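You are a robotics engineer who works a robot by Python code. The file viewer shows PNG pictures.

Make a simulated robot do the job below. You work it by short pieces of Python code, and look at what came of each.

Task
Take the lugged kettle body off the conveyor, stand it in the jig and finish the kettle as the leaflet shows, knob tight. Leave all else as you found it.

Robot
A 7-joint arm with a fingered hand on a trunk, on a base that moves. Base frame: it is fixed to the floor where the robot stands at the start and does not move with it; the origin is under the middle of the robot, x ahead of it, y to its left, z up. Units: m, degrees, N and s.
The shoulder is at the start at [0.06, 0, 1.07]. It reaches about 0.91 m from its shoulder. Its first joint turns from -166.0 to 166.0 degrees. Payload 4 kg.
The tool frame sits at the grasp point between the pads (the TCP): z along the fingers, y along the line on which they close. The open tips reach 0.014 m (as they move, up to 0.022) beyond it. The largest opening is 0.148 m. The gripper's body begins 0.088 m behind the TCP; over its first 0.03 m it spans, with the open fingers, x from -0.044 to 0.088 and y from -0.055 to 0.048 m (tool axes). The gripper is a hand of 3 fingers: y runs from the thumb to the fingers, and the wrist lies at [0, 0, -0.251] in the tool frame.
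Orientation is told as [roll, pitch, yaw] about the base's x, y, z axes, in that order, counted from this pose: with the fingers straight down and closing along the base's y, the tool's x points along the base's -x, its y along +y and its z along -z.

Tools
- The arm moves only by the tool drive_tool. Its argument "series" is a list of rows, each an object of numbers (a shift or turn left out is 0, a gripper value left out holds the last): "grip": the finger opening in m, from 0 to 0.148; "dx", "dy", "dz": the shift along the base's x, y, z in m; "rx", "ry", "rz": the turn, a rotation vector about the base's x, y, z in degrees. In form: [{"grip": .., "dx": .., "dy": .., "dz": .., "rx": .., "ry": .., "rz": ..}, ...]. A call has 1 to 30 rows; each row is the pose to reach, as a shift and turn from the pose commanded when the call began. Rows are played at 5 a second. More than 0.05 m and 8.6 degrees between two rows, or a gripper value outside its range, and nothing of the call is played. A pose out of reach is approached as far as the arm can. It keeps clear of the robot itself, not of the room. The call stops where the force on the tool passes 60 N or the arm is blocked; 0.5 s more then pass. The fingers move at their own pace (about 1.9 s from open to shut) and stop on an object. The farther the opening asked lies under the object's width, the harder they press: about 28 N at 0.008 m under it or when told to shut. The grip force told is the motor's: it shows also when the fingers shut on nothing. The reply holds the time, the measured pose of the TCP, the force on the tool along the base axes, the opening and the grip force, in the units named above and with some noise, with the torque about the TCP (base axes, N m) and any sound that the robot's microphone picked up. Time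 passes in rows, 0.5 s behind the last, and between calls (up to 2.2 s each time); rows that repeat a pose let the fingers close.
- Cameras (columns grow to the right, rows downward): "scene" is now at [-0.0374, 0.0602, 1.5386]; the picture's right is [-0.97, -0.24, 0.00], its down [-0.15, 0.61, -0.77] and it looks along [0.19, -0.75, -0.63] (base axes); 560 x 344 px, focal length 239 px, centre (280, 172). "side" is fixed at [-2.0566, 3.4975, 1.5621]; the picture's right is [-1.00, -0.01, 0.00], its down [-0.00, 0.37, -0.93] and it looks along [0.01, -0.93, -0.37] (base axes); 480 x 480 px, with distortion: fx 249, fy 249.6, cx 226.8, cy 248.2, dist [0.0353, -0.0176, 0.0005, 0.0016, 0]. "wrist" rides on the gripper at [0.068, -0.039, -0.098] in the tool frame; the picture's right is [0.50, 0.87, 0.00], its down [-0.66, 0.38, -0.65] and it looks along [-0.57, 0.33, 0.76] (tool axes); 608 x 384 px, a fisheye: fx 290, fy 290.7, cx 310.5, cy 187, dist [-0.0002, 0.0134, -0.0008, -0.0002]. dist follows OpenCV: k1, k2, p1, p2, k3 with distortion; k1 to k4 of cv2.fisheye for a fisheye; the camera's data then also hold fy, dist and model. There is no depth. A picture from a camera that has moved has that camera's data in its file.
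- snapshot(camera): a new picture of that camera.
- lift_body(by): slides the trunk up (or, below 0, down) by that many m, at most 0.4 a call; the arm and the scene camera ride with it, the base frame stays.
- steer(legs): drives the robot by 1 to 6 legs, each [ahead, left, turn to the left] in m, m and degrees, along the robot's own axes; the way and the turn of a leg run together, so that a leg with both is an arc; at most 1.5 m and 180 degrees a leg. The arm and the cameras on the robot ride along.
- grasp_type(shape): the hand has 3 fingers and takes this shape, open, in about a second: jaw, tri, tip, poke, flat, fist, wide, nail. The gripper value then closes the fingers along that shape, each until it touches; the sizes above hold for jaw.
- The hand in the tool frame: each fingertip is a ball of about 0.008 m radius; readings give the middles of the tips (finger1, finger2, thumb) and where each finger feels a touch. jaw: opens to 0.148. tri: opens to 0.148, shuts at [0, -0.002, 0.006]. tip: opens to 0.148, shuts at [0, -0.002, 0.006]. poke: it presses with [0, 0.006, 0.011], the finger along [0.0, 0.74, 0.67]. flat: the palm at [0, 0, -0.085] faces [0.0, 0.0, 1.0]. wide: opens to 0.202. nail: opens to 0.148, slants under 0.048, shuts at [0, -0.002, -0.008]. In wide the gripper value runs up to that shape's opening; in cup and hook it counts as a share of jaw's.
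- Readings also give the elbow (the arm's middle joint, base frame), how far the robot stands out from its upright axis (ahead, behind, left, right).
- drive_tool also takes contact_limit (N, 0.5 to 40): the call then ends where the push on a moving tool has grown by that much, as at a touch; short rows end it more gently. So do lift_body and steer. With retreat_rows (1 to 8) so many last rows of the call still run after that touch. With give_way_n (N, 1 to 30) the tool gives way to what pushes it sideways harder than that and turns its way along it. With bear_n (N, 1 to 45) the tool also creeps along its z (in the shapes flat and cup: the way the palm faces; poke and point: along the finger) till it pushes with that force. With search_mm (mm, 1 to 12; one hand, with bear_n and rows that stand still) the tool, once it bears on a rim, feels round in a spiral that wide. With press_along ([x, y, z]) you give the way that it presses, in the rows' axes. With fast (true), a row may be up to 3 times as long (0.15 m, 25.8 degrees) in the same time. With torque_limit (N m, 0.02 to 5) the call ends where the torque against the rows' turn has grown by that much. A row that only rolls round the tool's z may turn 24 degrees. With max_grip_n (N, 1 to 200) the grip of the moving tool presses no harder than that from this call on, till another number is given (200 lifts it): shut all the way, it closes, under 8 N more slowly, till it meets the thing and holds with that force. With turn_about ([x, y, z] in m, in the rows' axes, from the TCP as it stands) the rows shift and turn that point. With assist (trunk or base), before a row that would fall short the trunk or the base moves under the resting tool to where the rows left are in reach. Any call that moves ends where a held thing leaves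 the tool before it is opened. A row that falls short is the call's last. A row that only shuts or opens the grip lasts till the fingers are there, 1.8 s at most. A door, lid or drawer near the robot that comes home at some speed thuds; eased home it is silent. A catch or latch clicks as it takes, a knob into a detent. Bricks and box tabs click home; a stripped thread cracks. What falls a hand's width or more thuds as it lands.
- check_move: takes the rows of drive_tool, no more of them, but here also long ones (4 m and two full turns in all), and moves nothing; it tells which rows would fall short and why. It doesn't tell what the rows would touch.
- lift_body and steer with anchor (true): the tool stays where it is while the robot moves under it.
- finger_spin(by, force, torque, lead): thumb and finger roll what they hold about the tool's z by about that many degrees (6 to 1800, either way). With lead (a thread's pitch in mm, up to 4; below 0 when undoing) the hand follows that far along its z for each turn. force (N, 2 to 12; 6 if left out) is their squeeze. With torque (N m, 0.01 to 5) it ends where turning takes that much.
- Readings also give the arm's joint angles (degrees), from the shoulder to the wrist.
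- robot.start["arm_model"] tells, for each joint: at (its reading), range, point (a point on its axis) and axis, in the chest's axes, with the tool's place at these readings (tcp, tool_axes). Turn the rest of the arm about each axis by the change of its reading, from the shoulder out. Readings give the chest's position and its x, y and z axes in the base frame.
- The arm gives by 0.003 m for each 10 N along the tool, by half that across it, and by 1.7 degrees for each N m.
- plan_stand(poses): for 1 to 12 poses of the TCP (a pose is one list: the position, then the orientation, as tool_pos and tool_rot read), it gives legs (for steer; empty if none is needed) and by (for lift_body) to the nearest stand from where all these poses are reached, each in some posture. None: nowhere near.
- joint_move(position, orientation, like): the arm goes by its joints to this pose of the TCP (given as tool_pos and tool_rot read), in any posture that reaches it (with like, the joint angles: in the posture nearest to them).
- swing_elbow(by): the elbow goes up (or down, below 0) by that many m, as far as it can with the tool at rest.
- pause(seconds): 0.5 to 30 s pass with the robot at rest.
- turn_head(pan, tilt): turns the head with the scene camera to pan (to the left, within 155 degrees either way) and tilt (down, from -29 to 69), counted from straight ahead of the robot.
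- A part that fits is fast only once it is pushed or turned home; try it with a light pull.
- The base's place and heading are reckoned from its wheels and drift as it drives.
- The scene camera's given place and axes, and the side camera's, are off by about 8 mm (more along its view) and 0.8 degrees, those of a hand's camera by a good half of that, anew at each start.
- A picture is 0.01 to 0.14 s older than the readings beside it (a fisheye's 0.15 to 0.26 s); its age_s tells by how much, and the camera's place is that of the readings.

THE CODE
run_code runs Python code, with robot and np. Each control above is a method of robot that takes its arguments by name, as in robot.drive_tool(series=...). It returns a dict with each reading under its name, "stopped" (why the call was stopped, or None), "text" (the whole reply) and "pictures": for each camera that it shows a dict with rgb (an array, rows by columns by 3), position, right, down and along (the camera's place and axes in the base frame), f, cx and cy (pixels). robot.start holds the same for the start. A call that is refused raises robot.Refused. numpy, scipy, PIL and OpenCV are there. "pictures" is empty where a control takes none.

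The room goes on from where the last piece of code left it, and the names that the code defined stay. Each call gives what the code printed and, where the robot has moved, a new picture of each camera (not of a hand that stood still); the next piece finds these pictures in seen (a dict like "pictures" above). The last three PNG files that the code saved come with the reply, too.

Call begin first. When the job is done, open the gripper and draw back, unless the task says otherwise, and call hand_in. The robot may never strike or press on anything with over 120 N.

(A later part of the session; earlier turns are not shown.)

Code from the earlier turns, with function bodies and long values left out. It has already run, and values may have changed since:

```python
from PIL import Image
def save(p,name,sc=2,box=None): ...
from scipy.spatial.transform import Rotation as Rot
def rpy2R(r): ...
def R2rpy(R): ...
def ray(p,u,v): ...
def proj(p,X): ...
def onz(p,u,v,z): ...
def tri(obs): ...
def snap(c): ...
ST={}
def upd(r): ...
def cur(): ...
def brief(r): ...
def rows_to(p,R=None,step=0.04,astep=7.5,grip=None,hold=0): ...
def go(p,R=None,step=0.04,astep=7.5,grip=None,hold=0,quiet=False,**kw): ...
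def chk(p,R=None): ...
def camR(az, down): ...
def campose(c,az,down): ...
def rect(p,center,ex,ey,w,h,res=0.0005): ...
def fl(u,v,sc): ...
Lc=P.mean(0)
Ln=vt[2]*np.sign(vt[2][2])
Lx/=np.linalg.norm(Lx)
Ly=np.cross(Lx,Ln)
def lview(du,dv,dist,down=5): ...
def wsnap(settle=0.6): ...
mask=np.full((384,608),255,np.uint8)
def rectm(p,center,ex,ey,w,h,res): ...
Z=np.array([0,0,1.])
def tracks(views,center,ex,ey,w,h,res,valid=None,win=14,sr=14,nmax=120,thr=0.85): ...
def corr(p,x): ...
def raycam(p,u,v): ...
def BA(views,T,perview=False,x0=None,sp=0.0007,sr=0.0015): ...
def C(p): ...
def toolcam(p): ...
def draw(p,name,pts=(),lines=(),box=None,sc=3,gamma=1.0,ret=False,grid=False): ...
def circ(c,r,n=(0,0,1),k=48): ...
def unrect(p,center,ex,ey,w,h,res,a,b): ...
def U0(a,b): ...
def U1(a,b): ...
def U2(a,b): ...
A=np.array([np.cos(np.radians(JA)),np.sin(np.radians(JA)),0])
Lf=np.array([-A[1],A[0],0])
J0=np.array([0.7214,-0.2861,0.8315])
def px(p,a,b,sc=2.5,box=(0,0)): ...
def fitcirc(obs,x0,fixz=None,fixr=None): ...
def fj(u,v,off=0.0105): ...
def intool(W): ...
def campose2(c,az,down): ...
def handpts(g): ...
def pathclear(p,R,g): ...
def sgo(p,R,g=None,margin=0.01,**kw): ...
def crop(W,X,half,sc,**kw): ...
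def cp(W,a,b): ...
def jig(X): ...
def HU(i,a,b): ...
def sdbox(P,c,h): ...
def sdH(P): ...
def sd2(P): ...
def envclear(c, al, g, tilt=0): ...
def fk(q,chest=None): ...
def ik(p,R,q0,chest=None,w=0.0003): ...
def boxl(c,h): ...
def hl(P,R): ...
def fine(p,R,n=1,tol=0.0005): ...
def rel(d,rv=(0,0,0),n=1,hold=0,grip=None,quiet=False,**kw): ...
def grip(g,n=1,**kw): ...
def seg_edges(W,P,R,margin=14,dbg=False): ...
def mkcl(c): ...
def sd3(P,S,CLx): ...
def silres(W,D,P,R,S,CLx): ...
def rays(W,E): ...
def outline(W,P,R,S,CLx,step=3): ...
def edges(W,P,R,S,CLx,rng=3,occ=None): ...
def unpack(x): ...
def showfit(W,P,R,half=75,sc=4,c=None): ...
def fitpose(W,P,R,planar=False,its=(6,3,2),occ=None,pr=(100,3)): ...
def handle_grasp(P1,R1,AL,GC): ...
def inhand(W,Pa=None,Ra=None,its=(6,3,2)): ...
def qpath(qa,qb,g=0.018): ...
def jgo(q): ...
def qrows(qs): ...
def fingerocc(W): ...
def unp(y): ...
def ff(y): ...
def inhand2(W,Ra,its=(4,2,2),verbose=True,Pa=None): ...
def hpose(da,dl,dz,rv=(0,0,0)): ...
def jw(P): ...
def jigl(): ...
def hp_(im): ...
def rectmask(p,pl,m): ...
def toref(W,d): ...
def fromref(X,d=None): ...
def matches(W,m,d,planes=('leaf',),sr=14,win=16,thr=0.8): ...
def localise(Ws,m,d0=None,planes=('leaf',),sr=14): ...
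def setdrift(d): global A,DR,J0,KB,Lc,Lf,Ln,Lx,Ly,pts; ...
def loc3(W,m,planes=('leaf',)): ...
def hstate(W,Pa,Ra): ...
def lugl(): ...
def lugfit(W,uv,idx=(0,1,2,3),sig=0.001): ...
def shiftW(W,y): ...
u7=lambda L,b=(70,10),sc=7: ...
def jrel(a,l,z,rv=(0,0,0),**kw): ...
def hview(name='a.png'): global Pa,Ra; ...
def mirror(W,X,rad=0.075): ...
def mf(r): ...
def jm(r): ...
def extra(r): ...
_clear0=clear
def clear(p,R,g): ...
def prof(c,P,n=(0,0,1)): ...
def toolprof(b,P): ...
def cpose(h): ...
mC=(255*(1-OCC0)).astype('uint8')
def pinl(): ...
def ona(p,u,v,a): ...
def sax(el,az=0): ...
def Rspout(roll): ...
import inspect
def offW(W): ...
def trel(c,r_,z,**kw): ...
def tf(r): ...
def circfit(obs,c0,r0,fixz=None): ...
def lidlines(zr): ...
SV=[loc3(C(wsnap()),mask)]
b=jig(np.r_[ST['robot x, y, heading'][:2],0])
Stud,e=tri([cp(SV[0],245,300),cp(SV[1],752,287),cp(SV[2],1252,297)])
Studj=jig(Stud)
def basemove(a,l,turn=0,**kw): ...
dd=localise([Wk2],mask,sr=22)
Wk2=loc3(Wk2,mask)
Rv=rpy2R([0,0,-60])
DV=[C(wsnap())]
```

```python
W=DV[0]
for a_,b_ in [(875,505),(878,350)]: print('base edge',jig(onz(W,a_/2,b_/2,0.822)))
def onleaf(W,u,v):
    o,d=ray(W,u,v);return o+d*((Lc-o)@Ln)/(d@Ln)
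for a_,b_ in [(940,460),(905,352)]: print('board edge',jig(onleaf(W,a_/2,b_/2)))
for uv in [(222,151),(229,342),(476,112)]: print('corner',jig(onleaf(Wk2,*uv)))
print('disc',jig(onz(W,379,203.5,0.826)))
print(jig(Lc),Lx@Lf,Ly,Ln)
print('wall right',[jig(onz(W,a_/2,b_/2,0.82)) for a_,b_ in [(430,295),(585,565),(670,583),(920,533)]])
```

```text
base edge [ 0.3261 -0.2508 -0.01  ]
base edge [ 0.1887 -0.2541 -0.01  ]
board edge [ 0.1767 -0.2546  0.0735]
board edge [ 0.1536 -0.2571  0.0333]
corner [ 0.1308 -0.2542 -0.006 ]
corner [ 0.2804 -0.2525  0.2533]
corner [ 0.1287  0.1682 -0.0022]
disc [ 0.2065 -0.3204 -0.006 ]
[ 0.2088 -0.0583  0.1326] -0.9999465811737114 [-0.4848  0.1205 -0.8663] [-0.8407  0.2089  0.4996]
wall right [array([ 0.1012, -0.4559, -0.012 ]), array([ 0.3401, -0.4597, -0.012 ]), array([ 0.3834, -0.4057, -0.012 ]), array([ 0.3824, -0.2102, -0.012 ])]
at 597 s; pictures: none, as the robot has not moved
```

```python
_clear1=clear
def clear(p,R,g):
    o=_clear1(p,R,g)
    if np.shape(R)==(3,): R=rpy2R(R)
    H=handpts(g);X=np.array(p)+H[:,:3]@R.T;d=X-J0;l=d@Lf
    df=(X-Lc)@Ln;dl=np.maximum(-0.254-l,l-0.172);dz=d[:,2]-0.262
    D=np.stack([df,dl,dz],1);o['leaf']=round(float((np.linalg.norm(np.maximum(D,0),axis=1)+np.minimum(D.max(1),0)-H[:,3]).min()),4)
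    o['stud']=round(float((np.linalg.norm(X-jw([0,0,0.175]),axis=1)-H[:,3]-0.008).min()),4)
    o['whistle']=round(float((np.linalg.norm(X-jw([-0.003,-0.138,0.148]),axis=1)-H[:,3]-0.016).min()),4)
    return o
Rv=rpy2R([0,0,-14.5])
for z_ in (0.10,0.06,0.03,0.003): print(z_,clear(jw([0.2065,-0.3204,z_]),Rv,0.046))
print(ik(jw([0.2065,-0.3204,0.003]),Rv,ST['joint angles']))
r=sgo(jw([0.08,-0.35,0.07]),Rv,grip=0.046,hold=3);print(ST['joint angles'])
DV.append(C(wsnap()))
r=sgo(jw([0.15,-0.335,0.05]),Rv,step=0.02);print(ST['joint angles'])
DV.append(C(wsnap()))
D0=jw([0.2065,-0.3204,-0.006])
Image.fromarray(np.hstack([crop(w,D0,35,7) for w in DV])).save('a.png')
```

```text
0.1 {'kettle': 0.2467, 'table': 0.097, 'leaf': 0.0265, 'spout': 0.2083, 'blocks': 0.245, 'handle': 0.3881, 'wall': 0.1183, 'stud': 0.314, 'whistle': 0.1954}
0.06 {'kettle': 0.2456, 'table': 0.057, 'leaf': 0.0231, 'spout': 0.2121, 'blocks': 0.2336, 'handle': 0.3872, 'wall': 0.1183, 'stud': 0.3199, 'whistle': 0.1995}
0.03 {'kettle': 0.2456, 'table': 0.027, 'leaf': 0.0182, 'spout': 0.2194, 'blocks': 0.2273, 'handle': 0.3876, 'wall': 0.1183, 'stud': 0.3237, 'whistle': 0.207}
0.003 {'kettle': 0.2456, 'table': -0.0, 'leaf': 0.0164, 'spout': 0.2233, 'blocks': 0.2246, 'handle': 0.3872, 'wall': 0.1183, 'stud': 0.3251, 'whistle': 0.2125}
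(array([  24.1504,   74.3736,  -15.8609,   29.5678,   15.6634,   77.1197,
       -121.0449]), np.float64(1.8901802078926162e-05))
t 599.2 pos [0.7127, -0.6452, 0.9022] rot [0.0, -0.3, -14.4] F [-0.2, 0.3, -0.3] M [0.02, -0.01, 0.01] gap 0.0469 gf 0.0 stop None
   >> mean force: [0.36, -0.44, 0.03]
   >> joints allow a turn about the tool's z of: [330.0, -70.0]
[29.3, 45.3, -12.0, 74.8, 9.9, 60.8, -131.8]
t 601.1 pos [0.7834, -0.6498, 0.8799] rot [0.2, 0.3, -14.4] F [1.1, 0.6, 0.0] M [-0.02, -0.03, -0.01] gap 0.0469 gf 0.0 stop None
   >> joints allow a turn about the tool's z of: [320.0, -60.0]
[26.8, 57.5, -10.8, 54.9, 9.8, 68.6, -125.2]
at 602 s; pictures: scene, wrist, side, a.png
```

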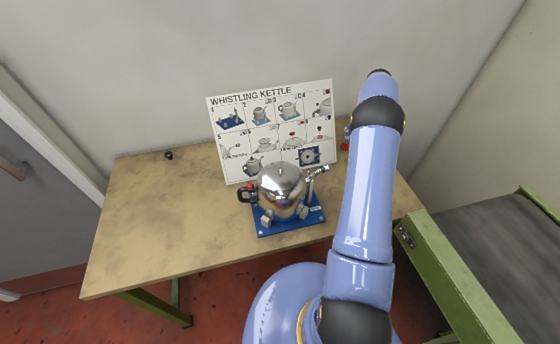

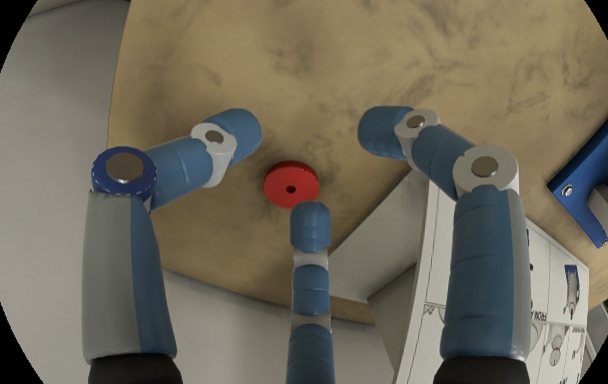

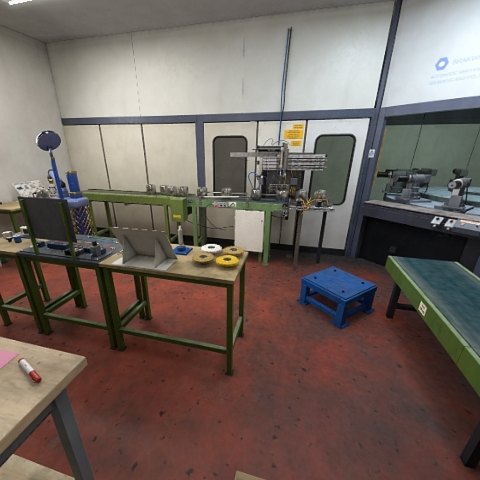

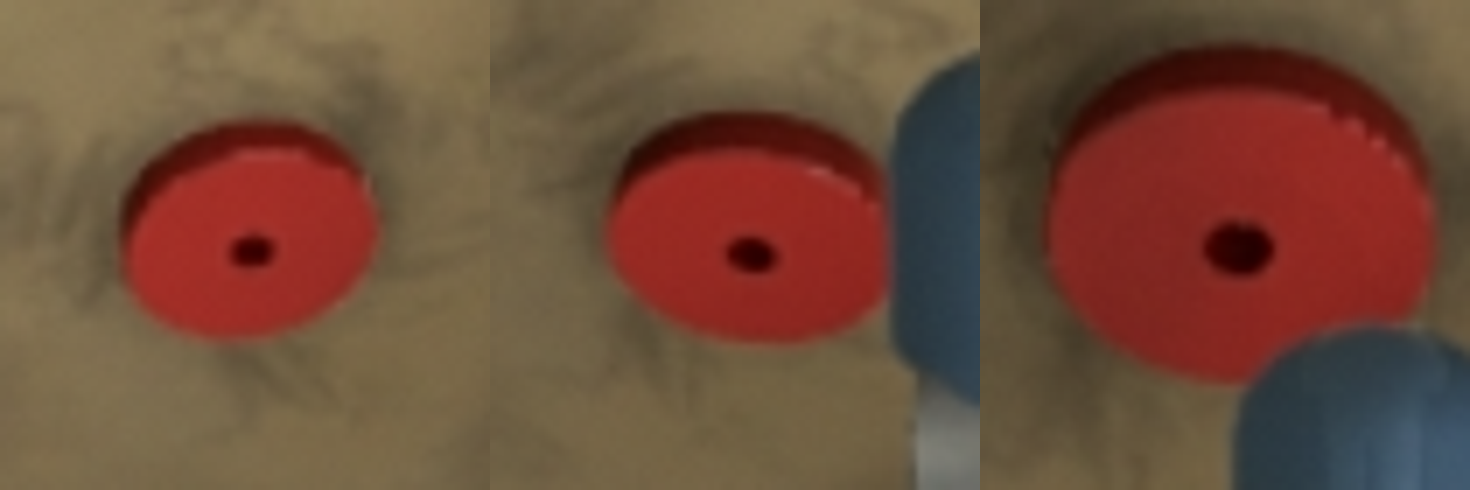

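```python
o3=[cp(DV[0],252,251),cp(DV[1],751,255),cp(DV[2],1239,249)]
Dt,e=tri(o3);print(np.round(jig(Dt)*1e3,1),e)
for zt in (0.826,0.828): print([np.round(jig(onz(*o,zt))*1e3,1) for o in o3])
Dt=onz(*o3[2],0.828)
r=sgo(np.r_[Dt[:2],0.87],Rv,step=0.02);print(ST['joint angles'])
DV.append(fine(np.r_[Dt[:2],0.87],Rv))
DP=[(0,0.019),(-0.008,0.019),(0,0.0035)]
Image.fromarray(np.hstack([crop(w,Dt,45,6,lines=prof(Dt,DP)) for w in DV[1:]])).save('a.png')
```

```text
[ 202.6 -320.9   -2.3] [0.1, 0.4, 0.5]
[array([ 206.3, -320.8,   -6. ]), array([ 206.9, -319.1,   -6. ]), array([ 205.7, -319.9,   -6. ])]
[array([ 204.3, -320.9,   -4. ]), array([ 204.7, -319.9,   -4. ]), array([ 204.1, -320.6,   -4. ])]
t 602.7 pos [0.8391, -0.6491, 0.8715] rot [0.1, 0.1, -14.5] F [1.2, 0.0, 0.4] M [0.0, -0.01, 0.0] gap 0.0469 gf 0.0 stop None
   >> joints allow a turn about the tool's z of: [300.0, -50.0]
[25.7, 71.3, -10.1, 28.9, 9.6, 80.2, -119.5]
fine err mm [ 0.6  1.  -0.4] [0.1 0.1 0. ]
at 604 s; pictures: scene, wrist, side, a.png
```

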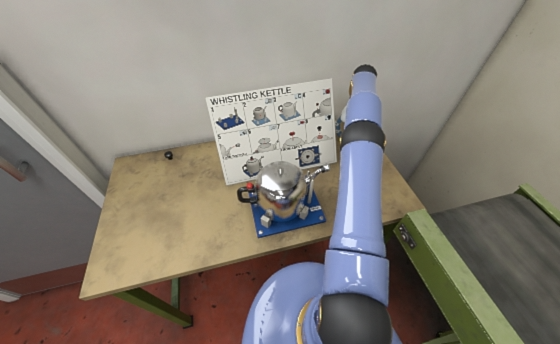

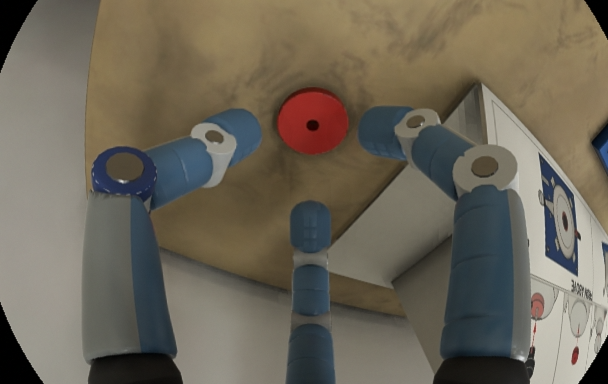

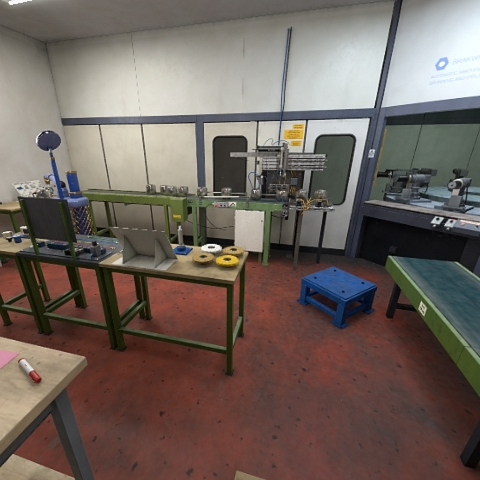

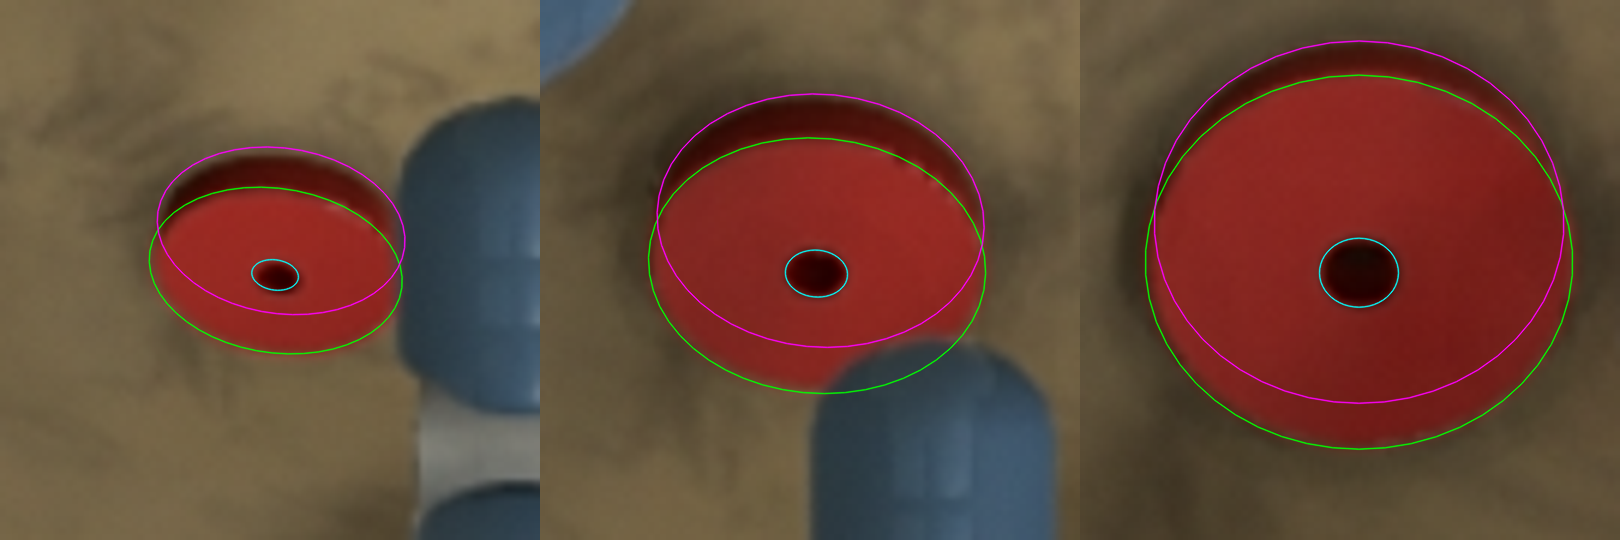

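```python
r=rel([0.0005,0.0005,-0.027],n=5,hold=1,quiet=True)
r=rel([0,0,-0.014],n=10,contact_limit=2.5);print(jig(cur()[0]))
Wd0=C(wsnap());print(mf(ST),np.round((Wd0['tp']-Dt)*1e3,1))
Image.fromarray(crop(toolcam(Wd0),[0,0,0.006],85,5,lines=[circ([0,0,0.0065],0.019),circ([0,0,0.0065],0.0035)])).save('a.png')
```

```text
t 607.7 pos [0.8393, -0.6497, 0.835] rot [0.0, -0.1, -14.5] F [-0.5, -0.2, 0.1] M [0.02, 0.05, 0.02] gap 0.0469 gf 0.0 stop stopped in row 8: the force on the tool changed by as much as was asked; the commanded pose now lies on the row's line, as far along as the tool got
   >> touch: [[0.0274, 0.0141, 0.0148], -, -]
   >> joints allow a turn about the tool's z of: [300.0, -60.0]
   >> stopped in row 8: the force on the tool changed by as much as was asked; the commanded pose now lies on the row's line, as far along as the tool got
[ 0.2039 -0.3207  0.003 ]
[-0.0786  0.3825  0.92  ] [-0.6 -0.5  7.3]
at 608 s; pictures: scene, wrist, side, a.png
```

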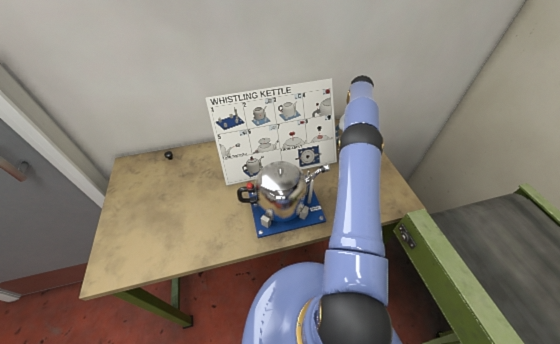

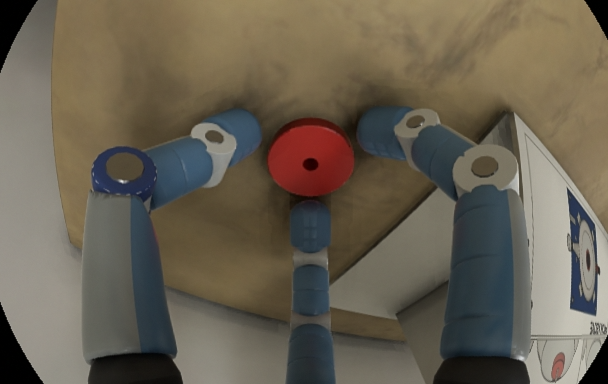

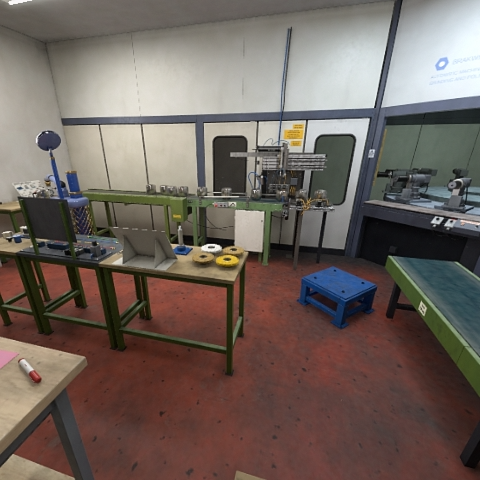

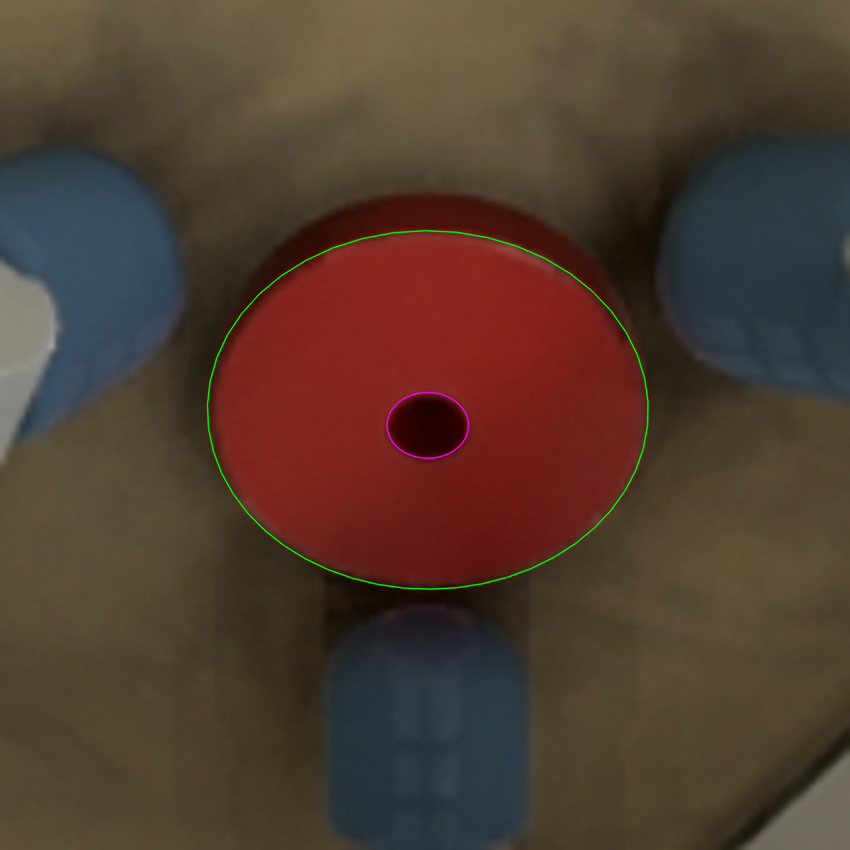

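```python
r=upd(robot.drive_tool(series=[{'grip':0.046}]*4,bear_n=3));brief(r)
r=grip(0.0,n=4,max_grip_n=6,bear_n=3)
Wd1=C(wsnap());print(mf(ST),np.round((Wd1['tp']-Dt)*1e3,1))
r=rel([0,0,0.007],n=5,hold=3)
Wd2=C(wsnap());print(mf(ST),np.round((Wd2['tp']-Dt)*1e3,1))
DL=[circ([0,0,0.0065],0.019),circ([0,0,0.0065],0.0035)]
Image.fromarray(np.hstack([crop(toolcam(w),[0,0,0.006],65,6,lines=DL) for w in (Wd1,Wd2)])).save('a.png')
```

```text
t 609.6 pos [0.8386, -0.6501, 0.8352] rot [0.0, -0.2, -14.5] F [-0.4, 0.2, 1.6] M [0.06, 0.0, -0.02] gap 0.0479 gf 3.6 stop None
   >> mean force: [-0.19, -0.1, 1.95]
   >> touch: [[0.0263, 0.0172, 0.0157], [-0.0253, 0.0155, 0.0149], -]
   >> joints allow a turn about the tool's z of: [300.0, -60.0]
t 610.5 pos [0.8401, -0.6496, 0.834] rot [-0.1, -0.2, -14.5] F [-0.8, 0.5, 3.9] M [0.01, 0.03, -0.02] gap 0.0402 gf 6.3 stop None
   >> mean force: [-0.17, -0.42, 1.27]
   >> touch: [[0.0166, 0.0096, 0.007], [-0.0151, 0.0087, 0.0057], [0.0015, -0.0209, 0.0081]]
   >> joints allow a turn about the tool's z of: [300.0, -60.0]
   tips [[0.0224, 0.0118, 0.0042], [-0.0192, 0.0121, 0.0041], [-0.0003, -0.0251, 0.0042]]
[ 0.3521 -0.0429  2.96  ] [-0.1  0.   5.7]
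t 612.8 pos [0.8399, -0.6493, 0.8383] rot [0.0, -0.1, -14.5] F [-0.3, -0.3, -0.8] M [0.0, -0.02, -0.01] gap 0.0396 gf 6.5 stop None
   >> mean force: [-0.09, -0.1, -0.01]
   >> touch: [[0.016, 0.0081, 0.0061], [-0.0153, 0.0081, 0.0061], [-0.0004, -0.0195, 0.0062]]
   >> joints allow a turn about the tool's z of: [300.0, -60.0]
[-0.1032 -0.1198 -0.13  ] [-0.2  0.6 10.2]
at 613 s; pictures: scene, wrist, side, a.png
```

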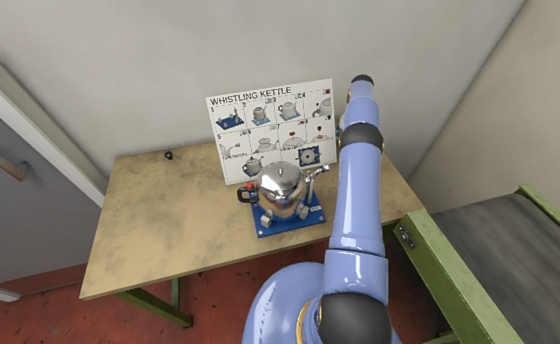

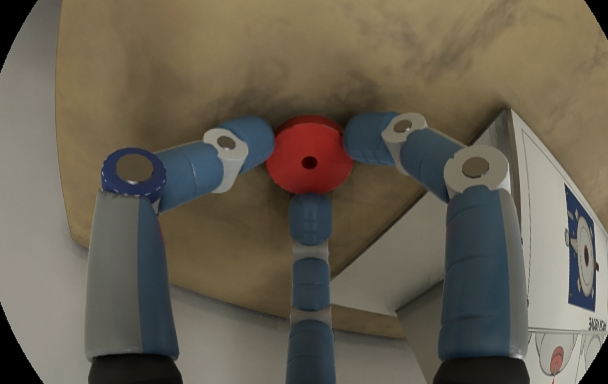

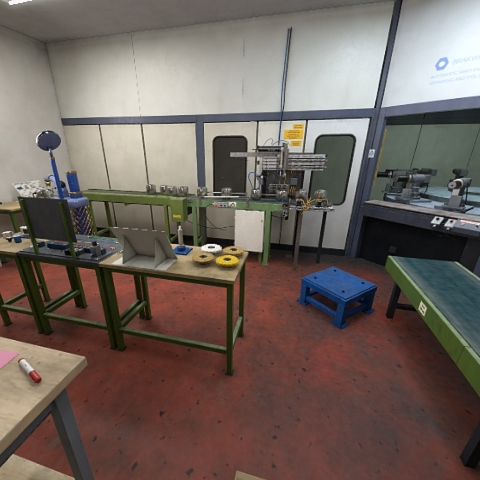

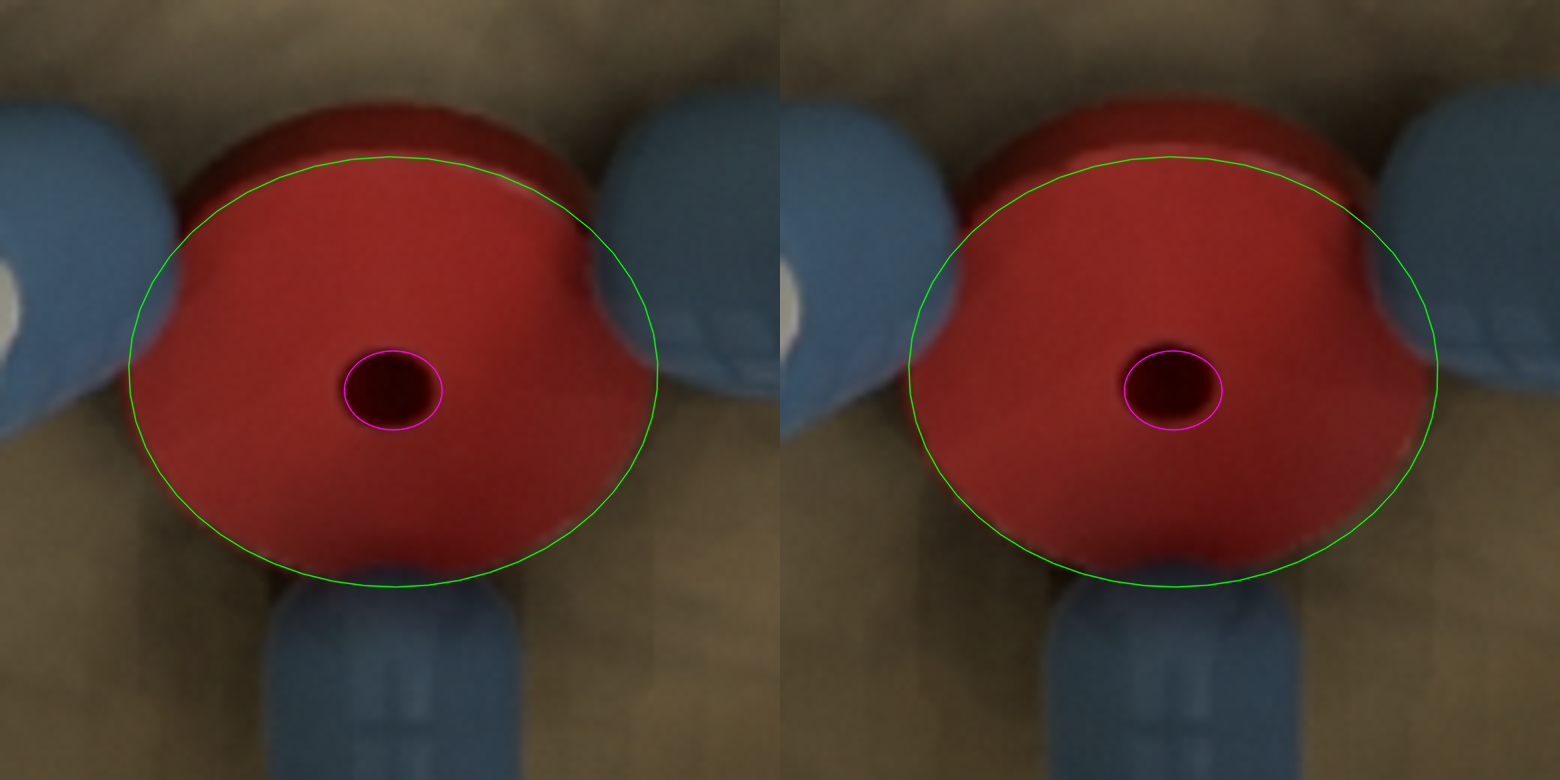

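```python
def hole(w):
    im=np.asarray(w['rgb']).astype(float);sub=im[150:178,296:324,0];bg=np.median(sub);wt=np.clip(bg*0.75-sub,0,None);wt=np.minimum(wt,bg*0.3)
    yy_,xx_=np.mgrid[150:178,296:324];return np.array([(wt*xx_).sum(),(wt*yy_).sum()])/wt.sum()
print(hole(Wd1),hole(Wd2))
r=rel([0,0,0.004],n=2,quiet=True)
r=sgo(jw([0.09,-0.33,0.012]),Rv,step=0.012,margin=0.004)
Wd3=C(wsnap(2.0));print(hole(Wd3),ST['finger_gap'],ST['grasp_force'])
Image.fromarray(np.hstack([crop(toolcam(w),[0,0,0.006],65,6,lines=DL) for w in (Wd2,Wd3)])).save('a.png')
```

```text
[309.1418 163.4466] [309.2823 162.3499]
t 616.6 pos [0.7263, -0.6307, 0.8441] rot [0.1, 0.1, -14.5] F [0.5, 0.3, -0.5] M [-0.01, 0.0, -0.02] gap 0.0396 gf 6.0 stop None
   >> touch: [[0.0176, 0.0091, 0.007], [-0.0149, 0.0086, 0.0063], [0.0002, -0.019, 0.0061]]
   >> joints allow a turn about the tool's z of: [330.0, -80.0]
[308.4935 162.1985] 0.0386 6.0
at 619 s; pictures: scene, wrist, side, a.png
```

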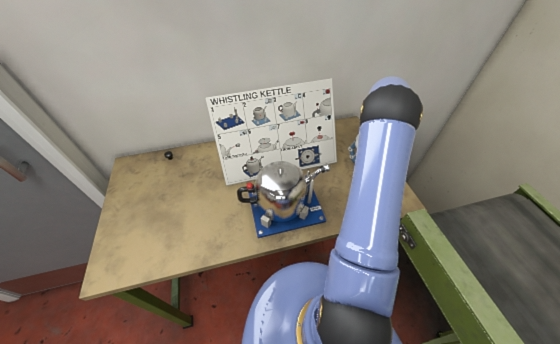

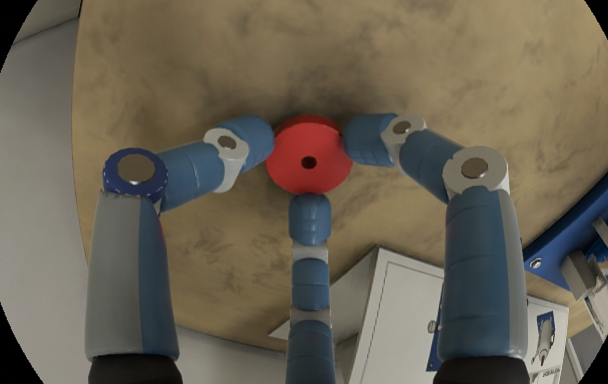

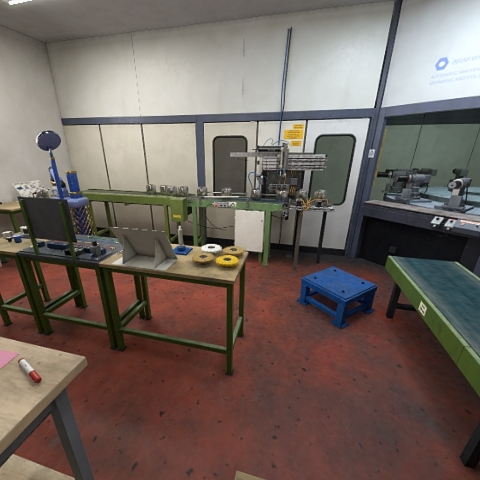

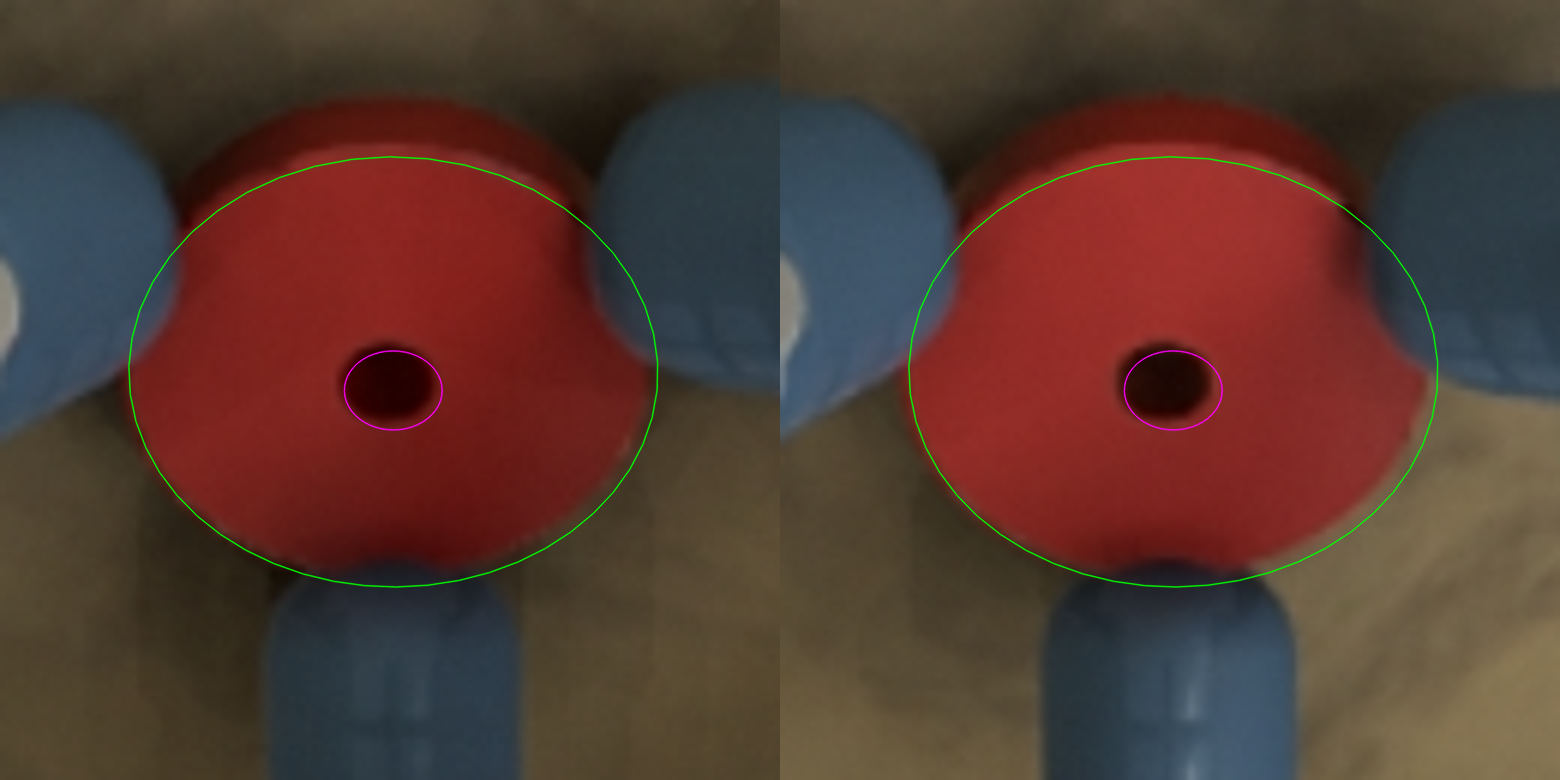

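```python
Rk=rpy2R([0,0,-60])
r=sgo(jw([0.04,-0.30,0.235]),rpy2R([0,0,-35]),step=0.015,margin=0.004,quiet=True)
print(hole(C(wsnap())),ST['finger_gap'])
pk=jw([Studj[0],Studj[1],0.23])
r=sgo(pk,Rk,step=0.015);print(ST['joint angles'])
W=fine(pk,Rk);Wd4=loc3(W,mC);print(hole(Wd4),np.round(jig(Wd4['tp'])*1e3,1))
Stud=jw(Studj)
Image.fromarray(crop(Wd4,Stud+Z*0.02,70,7,pts=[Stud])).save('a.png')
```

```text
[308.7299 162.2119] 0.0377
t 626.6 pos [0.715, -0.3656, 1.063] rot [0.0, -0.2, -54.1] F [-0.1, -0.4, -0.9] M [-0.04, 0.02, 0.0] gap 0.0239 gf 0.1 stop stopped in row 17: the held thing left the tool; the commanded pose is now the measured one
   >> joints allow a turn about the tool's z of: [230.0, -110.0]
   >> heard: thud
   >> stopped in row 17: the held thing left the tool; the commanded pose is now the measured one
[0.2, 7.3, -9.6, 104.1, 1.3, 68.4, -59.6]
Traceback (most recent call last):
  File "code139", line 6, in <module>
    W=fine(pk,Rk);Wd4=loc3(W,mC);print(hole(Wd4),np.round(jig(Wd4['tp'])*1e3,1))
  File "code42", line 8, in fine
    upd(robot.drive_tool(series=[dict(zip(('dx','dy','dz','rx','ry','rz'),map(float,[*d,*rv])))]))
        ~~~~~~~~~~~~~~~~^^^^^^^^^^^^^^^^^^^^^^^^^^^^^^^^^^^^^^^^^^^^^^^^^^^^^^^^^^^^^^^^^^^^^^^^^
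Refused: row 1 steps farther than a row can; nothing moved
at 627 s; pictures: scene, wrist, side
```

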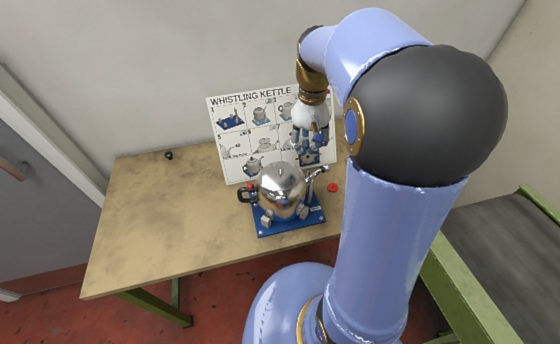

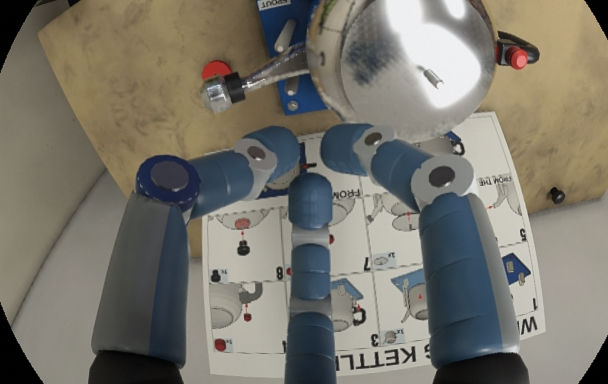

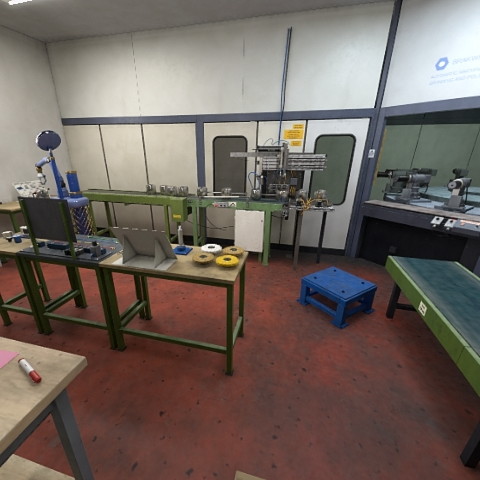

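```python
r=sgo(jw([-0.02,-0.22,0.24]),rpy2R([0,0,-60]),grip=0.1,hold=3)
r=sgo(jw([-0.02,-0.26,0.15]),rpy2R([0,0,-60]))
W=C(wsnap());EV=[loc3(W,mask)]
save(W,'a.png',2)
```

```text
t 628.9 pos [0.6471, -0.4954, 1.0724] rot [0.3, 0.1, -60.0] F [0.7, -0.6, -0.1] M [-0.01, -0.01, -0.03] gap 0.0995 gf 0.0 stop None
   >> mean force: [0.41, -0.4, 0.08]
   >> joints allow a turn about the tool's z of: [300.0, -100.0]
t 630.0 pos [0.6368, -0.5366, 0.9818] rot [-0.1, 0.2, -60.2] F [-0.4, -0.7, -0.9] M [0.0, -0.05, -0.02] gap 0.0993 gf 0.1 stop None
   >> joints allow a turn about the tool's z of: [300.0, -100.0]
loc n 82 med 0.08 extra [-0.08  1.34  0.08]
at 631 s; pictures: scene, wrist, side, a.png
```

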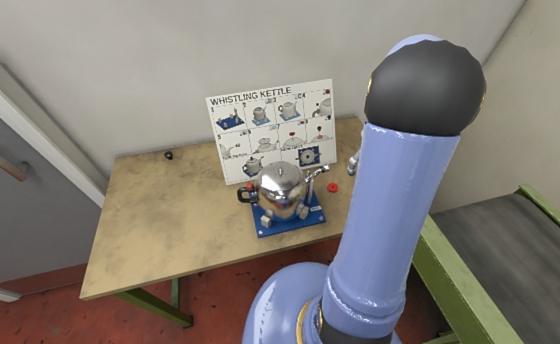

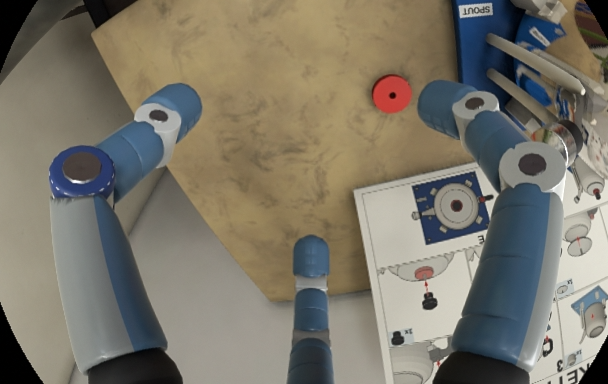

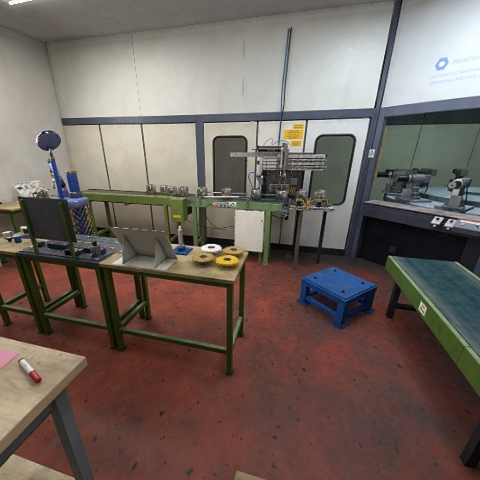

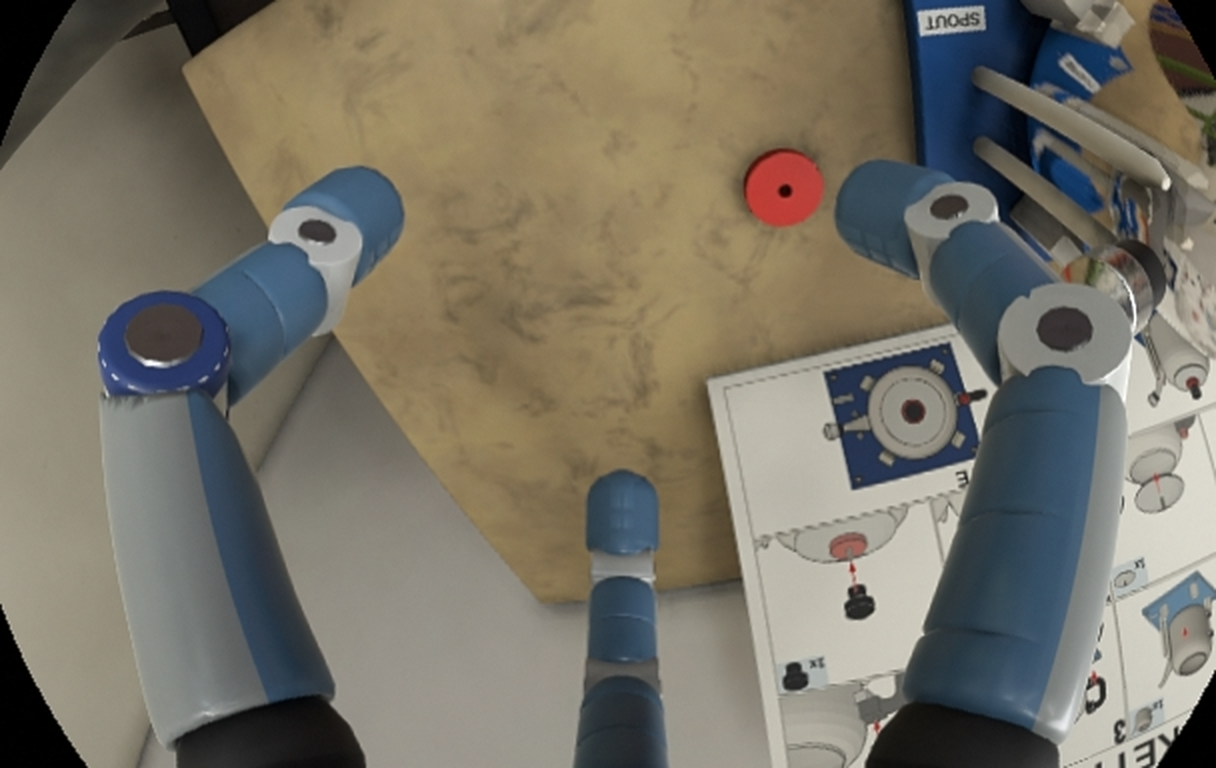

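```python
D1=onz(EV[0],785.5/2-0.25,191/2-0.25,0.828);print(jig(D1))
def Rt(yaw,tl,ta=0): return Rot.from_rotvec(np.radians(tl)*A+np.radians(ta)*Lf).as_matrix()@rpy2R([0,0,yaw])
for tl in (0,15,20,25):
    R_=Rt(-60,tl);p_=D1+Z*0.009-R_[:,2]*0.006
    print(tl,R_[:,2].round(2)@Lf,clear(p_,R_,0.0),ik(p_,R_,ST['joint angles'])[0].round())
```

```text
[ 0.0259 -0.1951 -0.004 ]
0 0.0 {'kettle': 0.0702, 'table': 0.008, 'leaf': 0.0731, 'spout': 0.0148, 'blocks': 0.0796, 'handle': 0.2218, 'wall': 0.3041, 'stud': 0.1427, 'whistle': -0.0009} [ 13.  34. -14. 110.  13.  38. -78.]
15 0.2595676256253296 {'kettle': 0.0839, 'table': 0.0065, 'leaf': 0.072, 'spout': 0.0474, 'blocks': 0.0935, 'handle': 0.2356, 'wall': 0.3041, 'stud': 0.1748, 'whistle': 0.0309} [ 26.  38.  -8. 103.  23.  50. -92.]
20 0.34202646801448183 {'kettle': 0.0889, 'table': 0.0061, 'leaf': 0.0715, 'spout': 0.0552, 'blocks': 0.0975, 'handle': 0.2407, 'wall': 0.3041, 'stud': 0.1835, 'whistle': 0.04} [ 29.  40.  -6. 100.  26.  54. -95.]
25 0.424485310403634 {'kettle': 0.094, 'table': 0.0056, 'leaf': 0.0703, 'spout': 0.0637, 'blocks': 0.1006, 'handle': 0.2459, 'wall': 0.3041, 'stud': 0.1906, 'whistle': 0.048} [ 32.  43.  -5.  97.  28.  59. -98.]
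at 631 s; pictures: none, as the robot has not moved
```

```python
R_=Rt(-14.5,15);tb=np.array([0,-0.008,0.006]);p_=D1+Z*0.008-R_@tb
print(clear(p_,R_,0.0),clear(p_+Z*0.03,R_,0.0))
r=grip(0.0,n=3,max_grip_n=6)
r=sgo(jw([0.02,-0.27,0.07]),R_,astep=7,quiet=True)
r=sgo(p_+Z*0.012,R_,step=0.02);print(ST['joint angles'])
W=fine(p_+Z*0.012,R_)
Image.fromarray(crop(W,D1,70,6,pts=[D1])).save('a.png')
r=rel([0,0,-0.02],n=12,contact_limit=2);print(jig(cur()[0]+cur()[1]@tb))
W=C(wsnap());print(mf(ST))
Image.fromarray(crop(W,D1,70,6,pts=[D1])).save('b.png')
```

```text
{'kettle': 0.0938, 'table': 0.007, 'leaf': 0.0769, 'spout': 0.0399, 'blocks': 0.0932, 'handle': 0.2458, 'wall': 0.3041, 'stud': 0.1688, 'whistle': 0.0235} {'kettle': 0.0938, 'table': 0.037, 'leaf': 0.0919, 'spout': 0.0401, 'blocks': 0.0956, 'handle': 0.2464, 'wall': 0.3041, 'stud': 0.1652, 'whistle': 0.0234}
t 635.0 pos [0.6368, -0.5367, 0.982] rot [-0.1, 0.1, -60.2] F [-0.3, 0.7, -0.6] M [0.03, -0.03, -0.01] gap 0.0 gf 6.3 stop None
   >> mean force: [-0.11, -0.07, 0.03]
   >> joints allow a turn about the tool's z of: [300.0, -100.0]
   tips [[0.0062, 0.0034, 0.006], [-0.0043, 0.0035, 0.0068], [-0.0002, -0.0053, 0.0054]]
t 638.3 pos [0.7004, -0.4783, 0.8555] rot [14.9, -0.2, -14.5] F [0.7, 0.0, -1.0] M [0.0, 0.03, -0.03] gap 0.0 gf 6.5 stop None
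   >> joints allow a turn about the tool's z of: [340.0, -100.0]
[28.9, 36.1, -2.4, 103.4, 19.0, 49.6, -133.5]
fine err mm [-0.1 -2.   0.8] [-0.1 -0.3 -0. ]
t 642.2 pos [0.6995, -0.4773, 0.8454] rot [15.1, 0.3, -14.4] F [0.4, 0.0, 1.0] M [0.0, 0.02, -0.02] gap 0.0 gf 5.9 stop stopped in row 9: the force on the tool changed by as much as was asked; the commanded pose now lies on the row's line, as far along as the tool got
   >> joints allow a turn about the tool's z of: [340.0, -100.0]
   >> stopped in row 9: the force on the tool changed by as much as was asked; the commanded pose now lies on the row's line, as far along as the tool got
[ 0.0252 -0.1951  0.0055]
[ 0.118 -0.176  1.1  ]
at 643 s; pictures: scene, wrist, side, a.png, b.png
```

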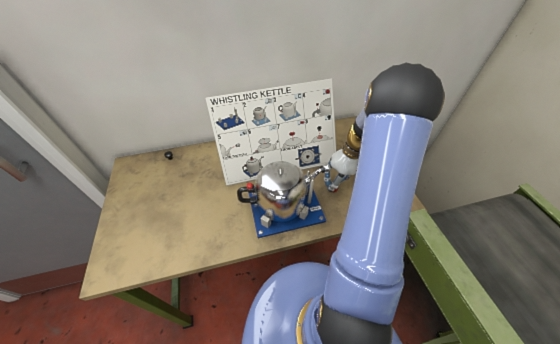

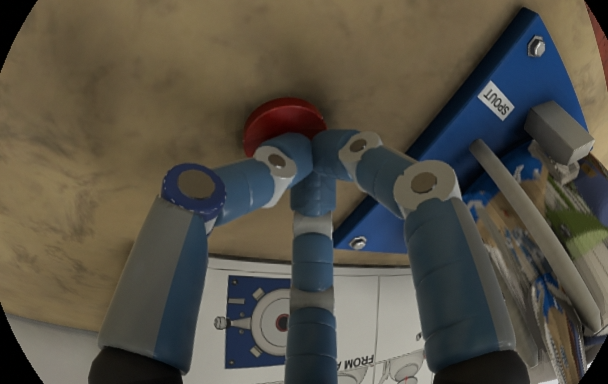

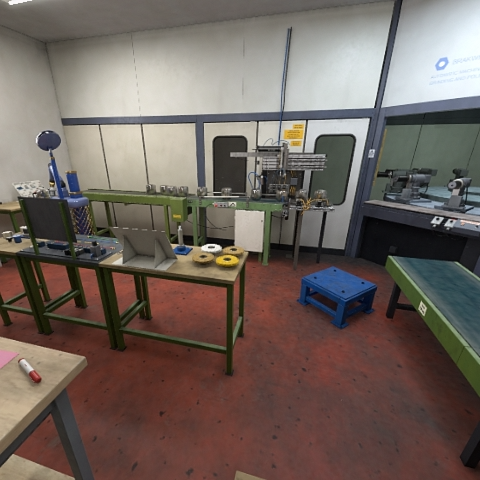

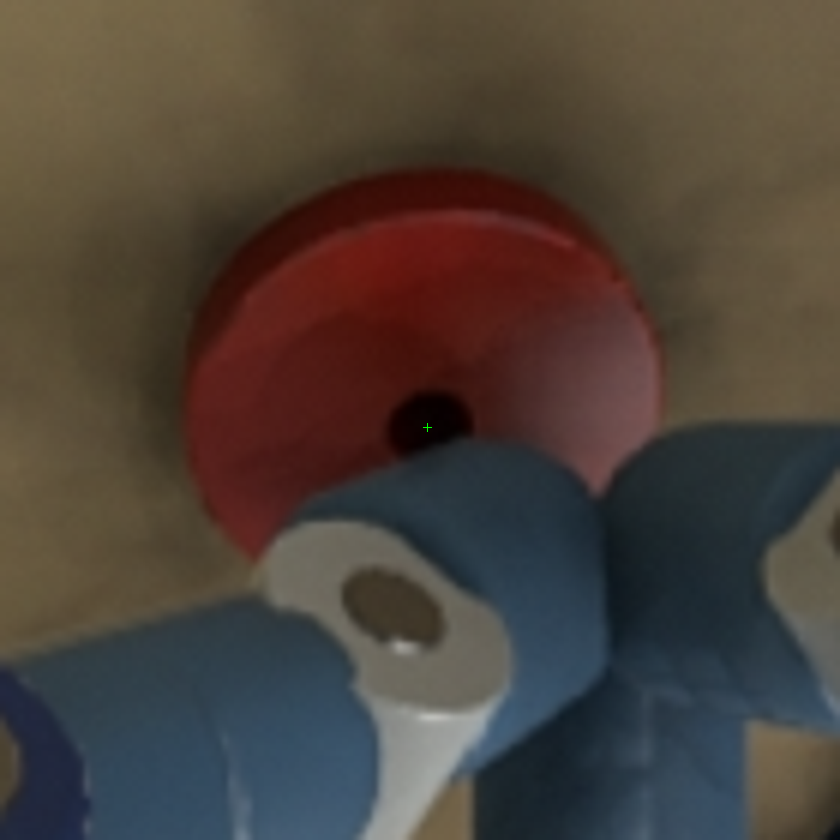

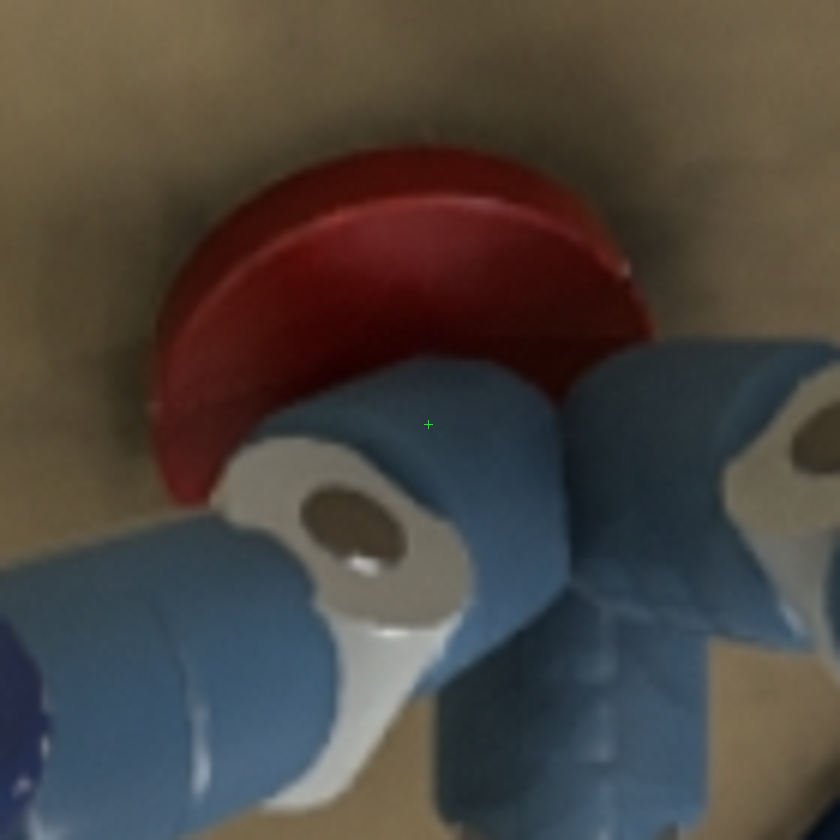

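```python
r=jrel(0,0,-0.6,hold=3,quiet=True);print(mf(r))
r=jrel(-3,-30,0,n=10,hold=2,quiet=True);print(mf(r))
W=C(wsnap());print(mf(ST))
Image.fromarray(crop(toolcam(W),[0,-0.008,0.014],70,6)).save('b.png')
```

```text
[ 0.3991 -0.1444  0.82  ]
[0.2644 0.8125 1.25  ]
[-0.089   0.1835  1.2   ]
at 647 s; pictures: scene, wrist, side, b.png
```

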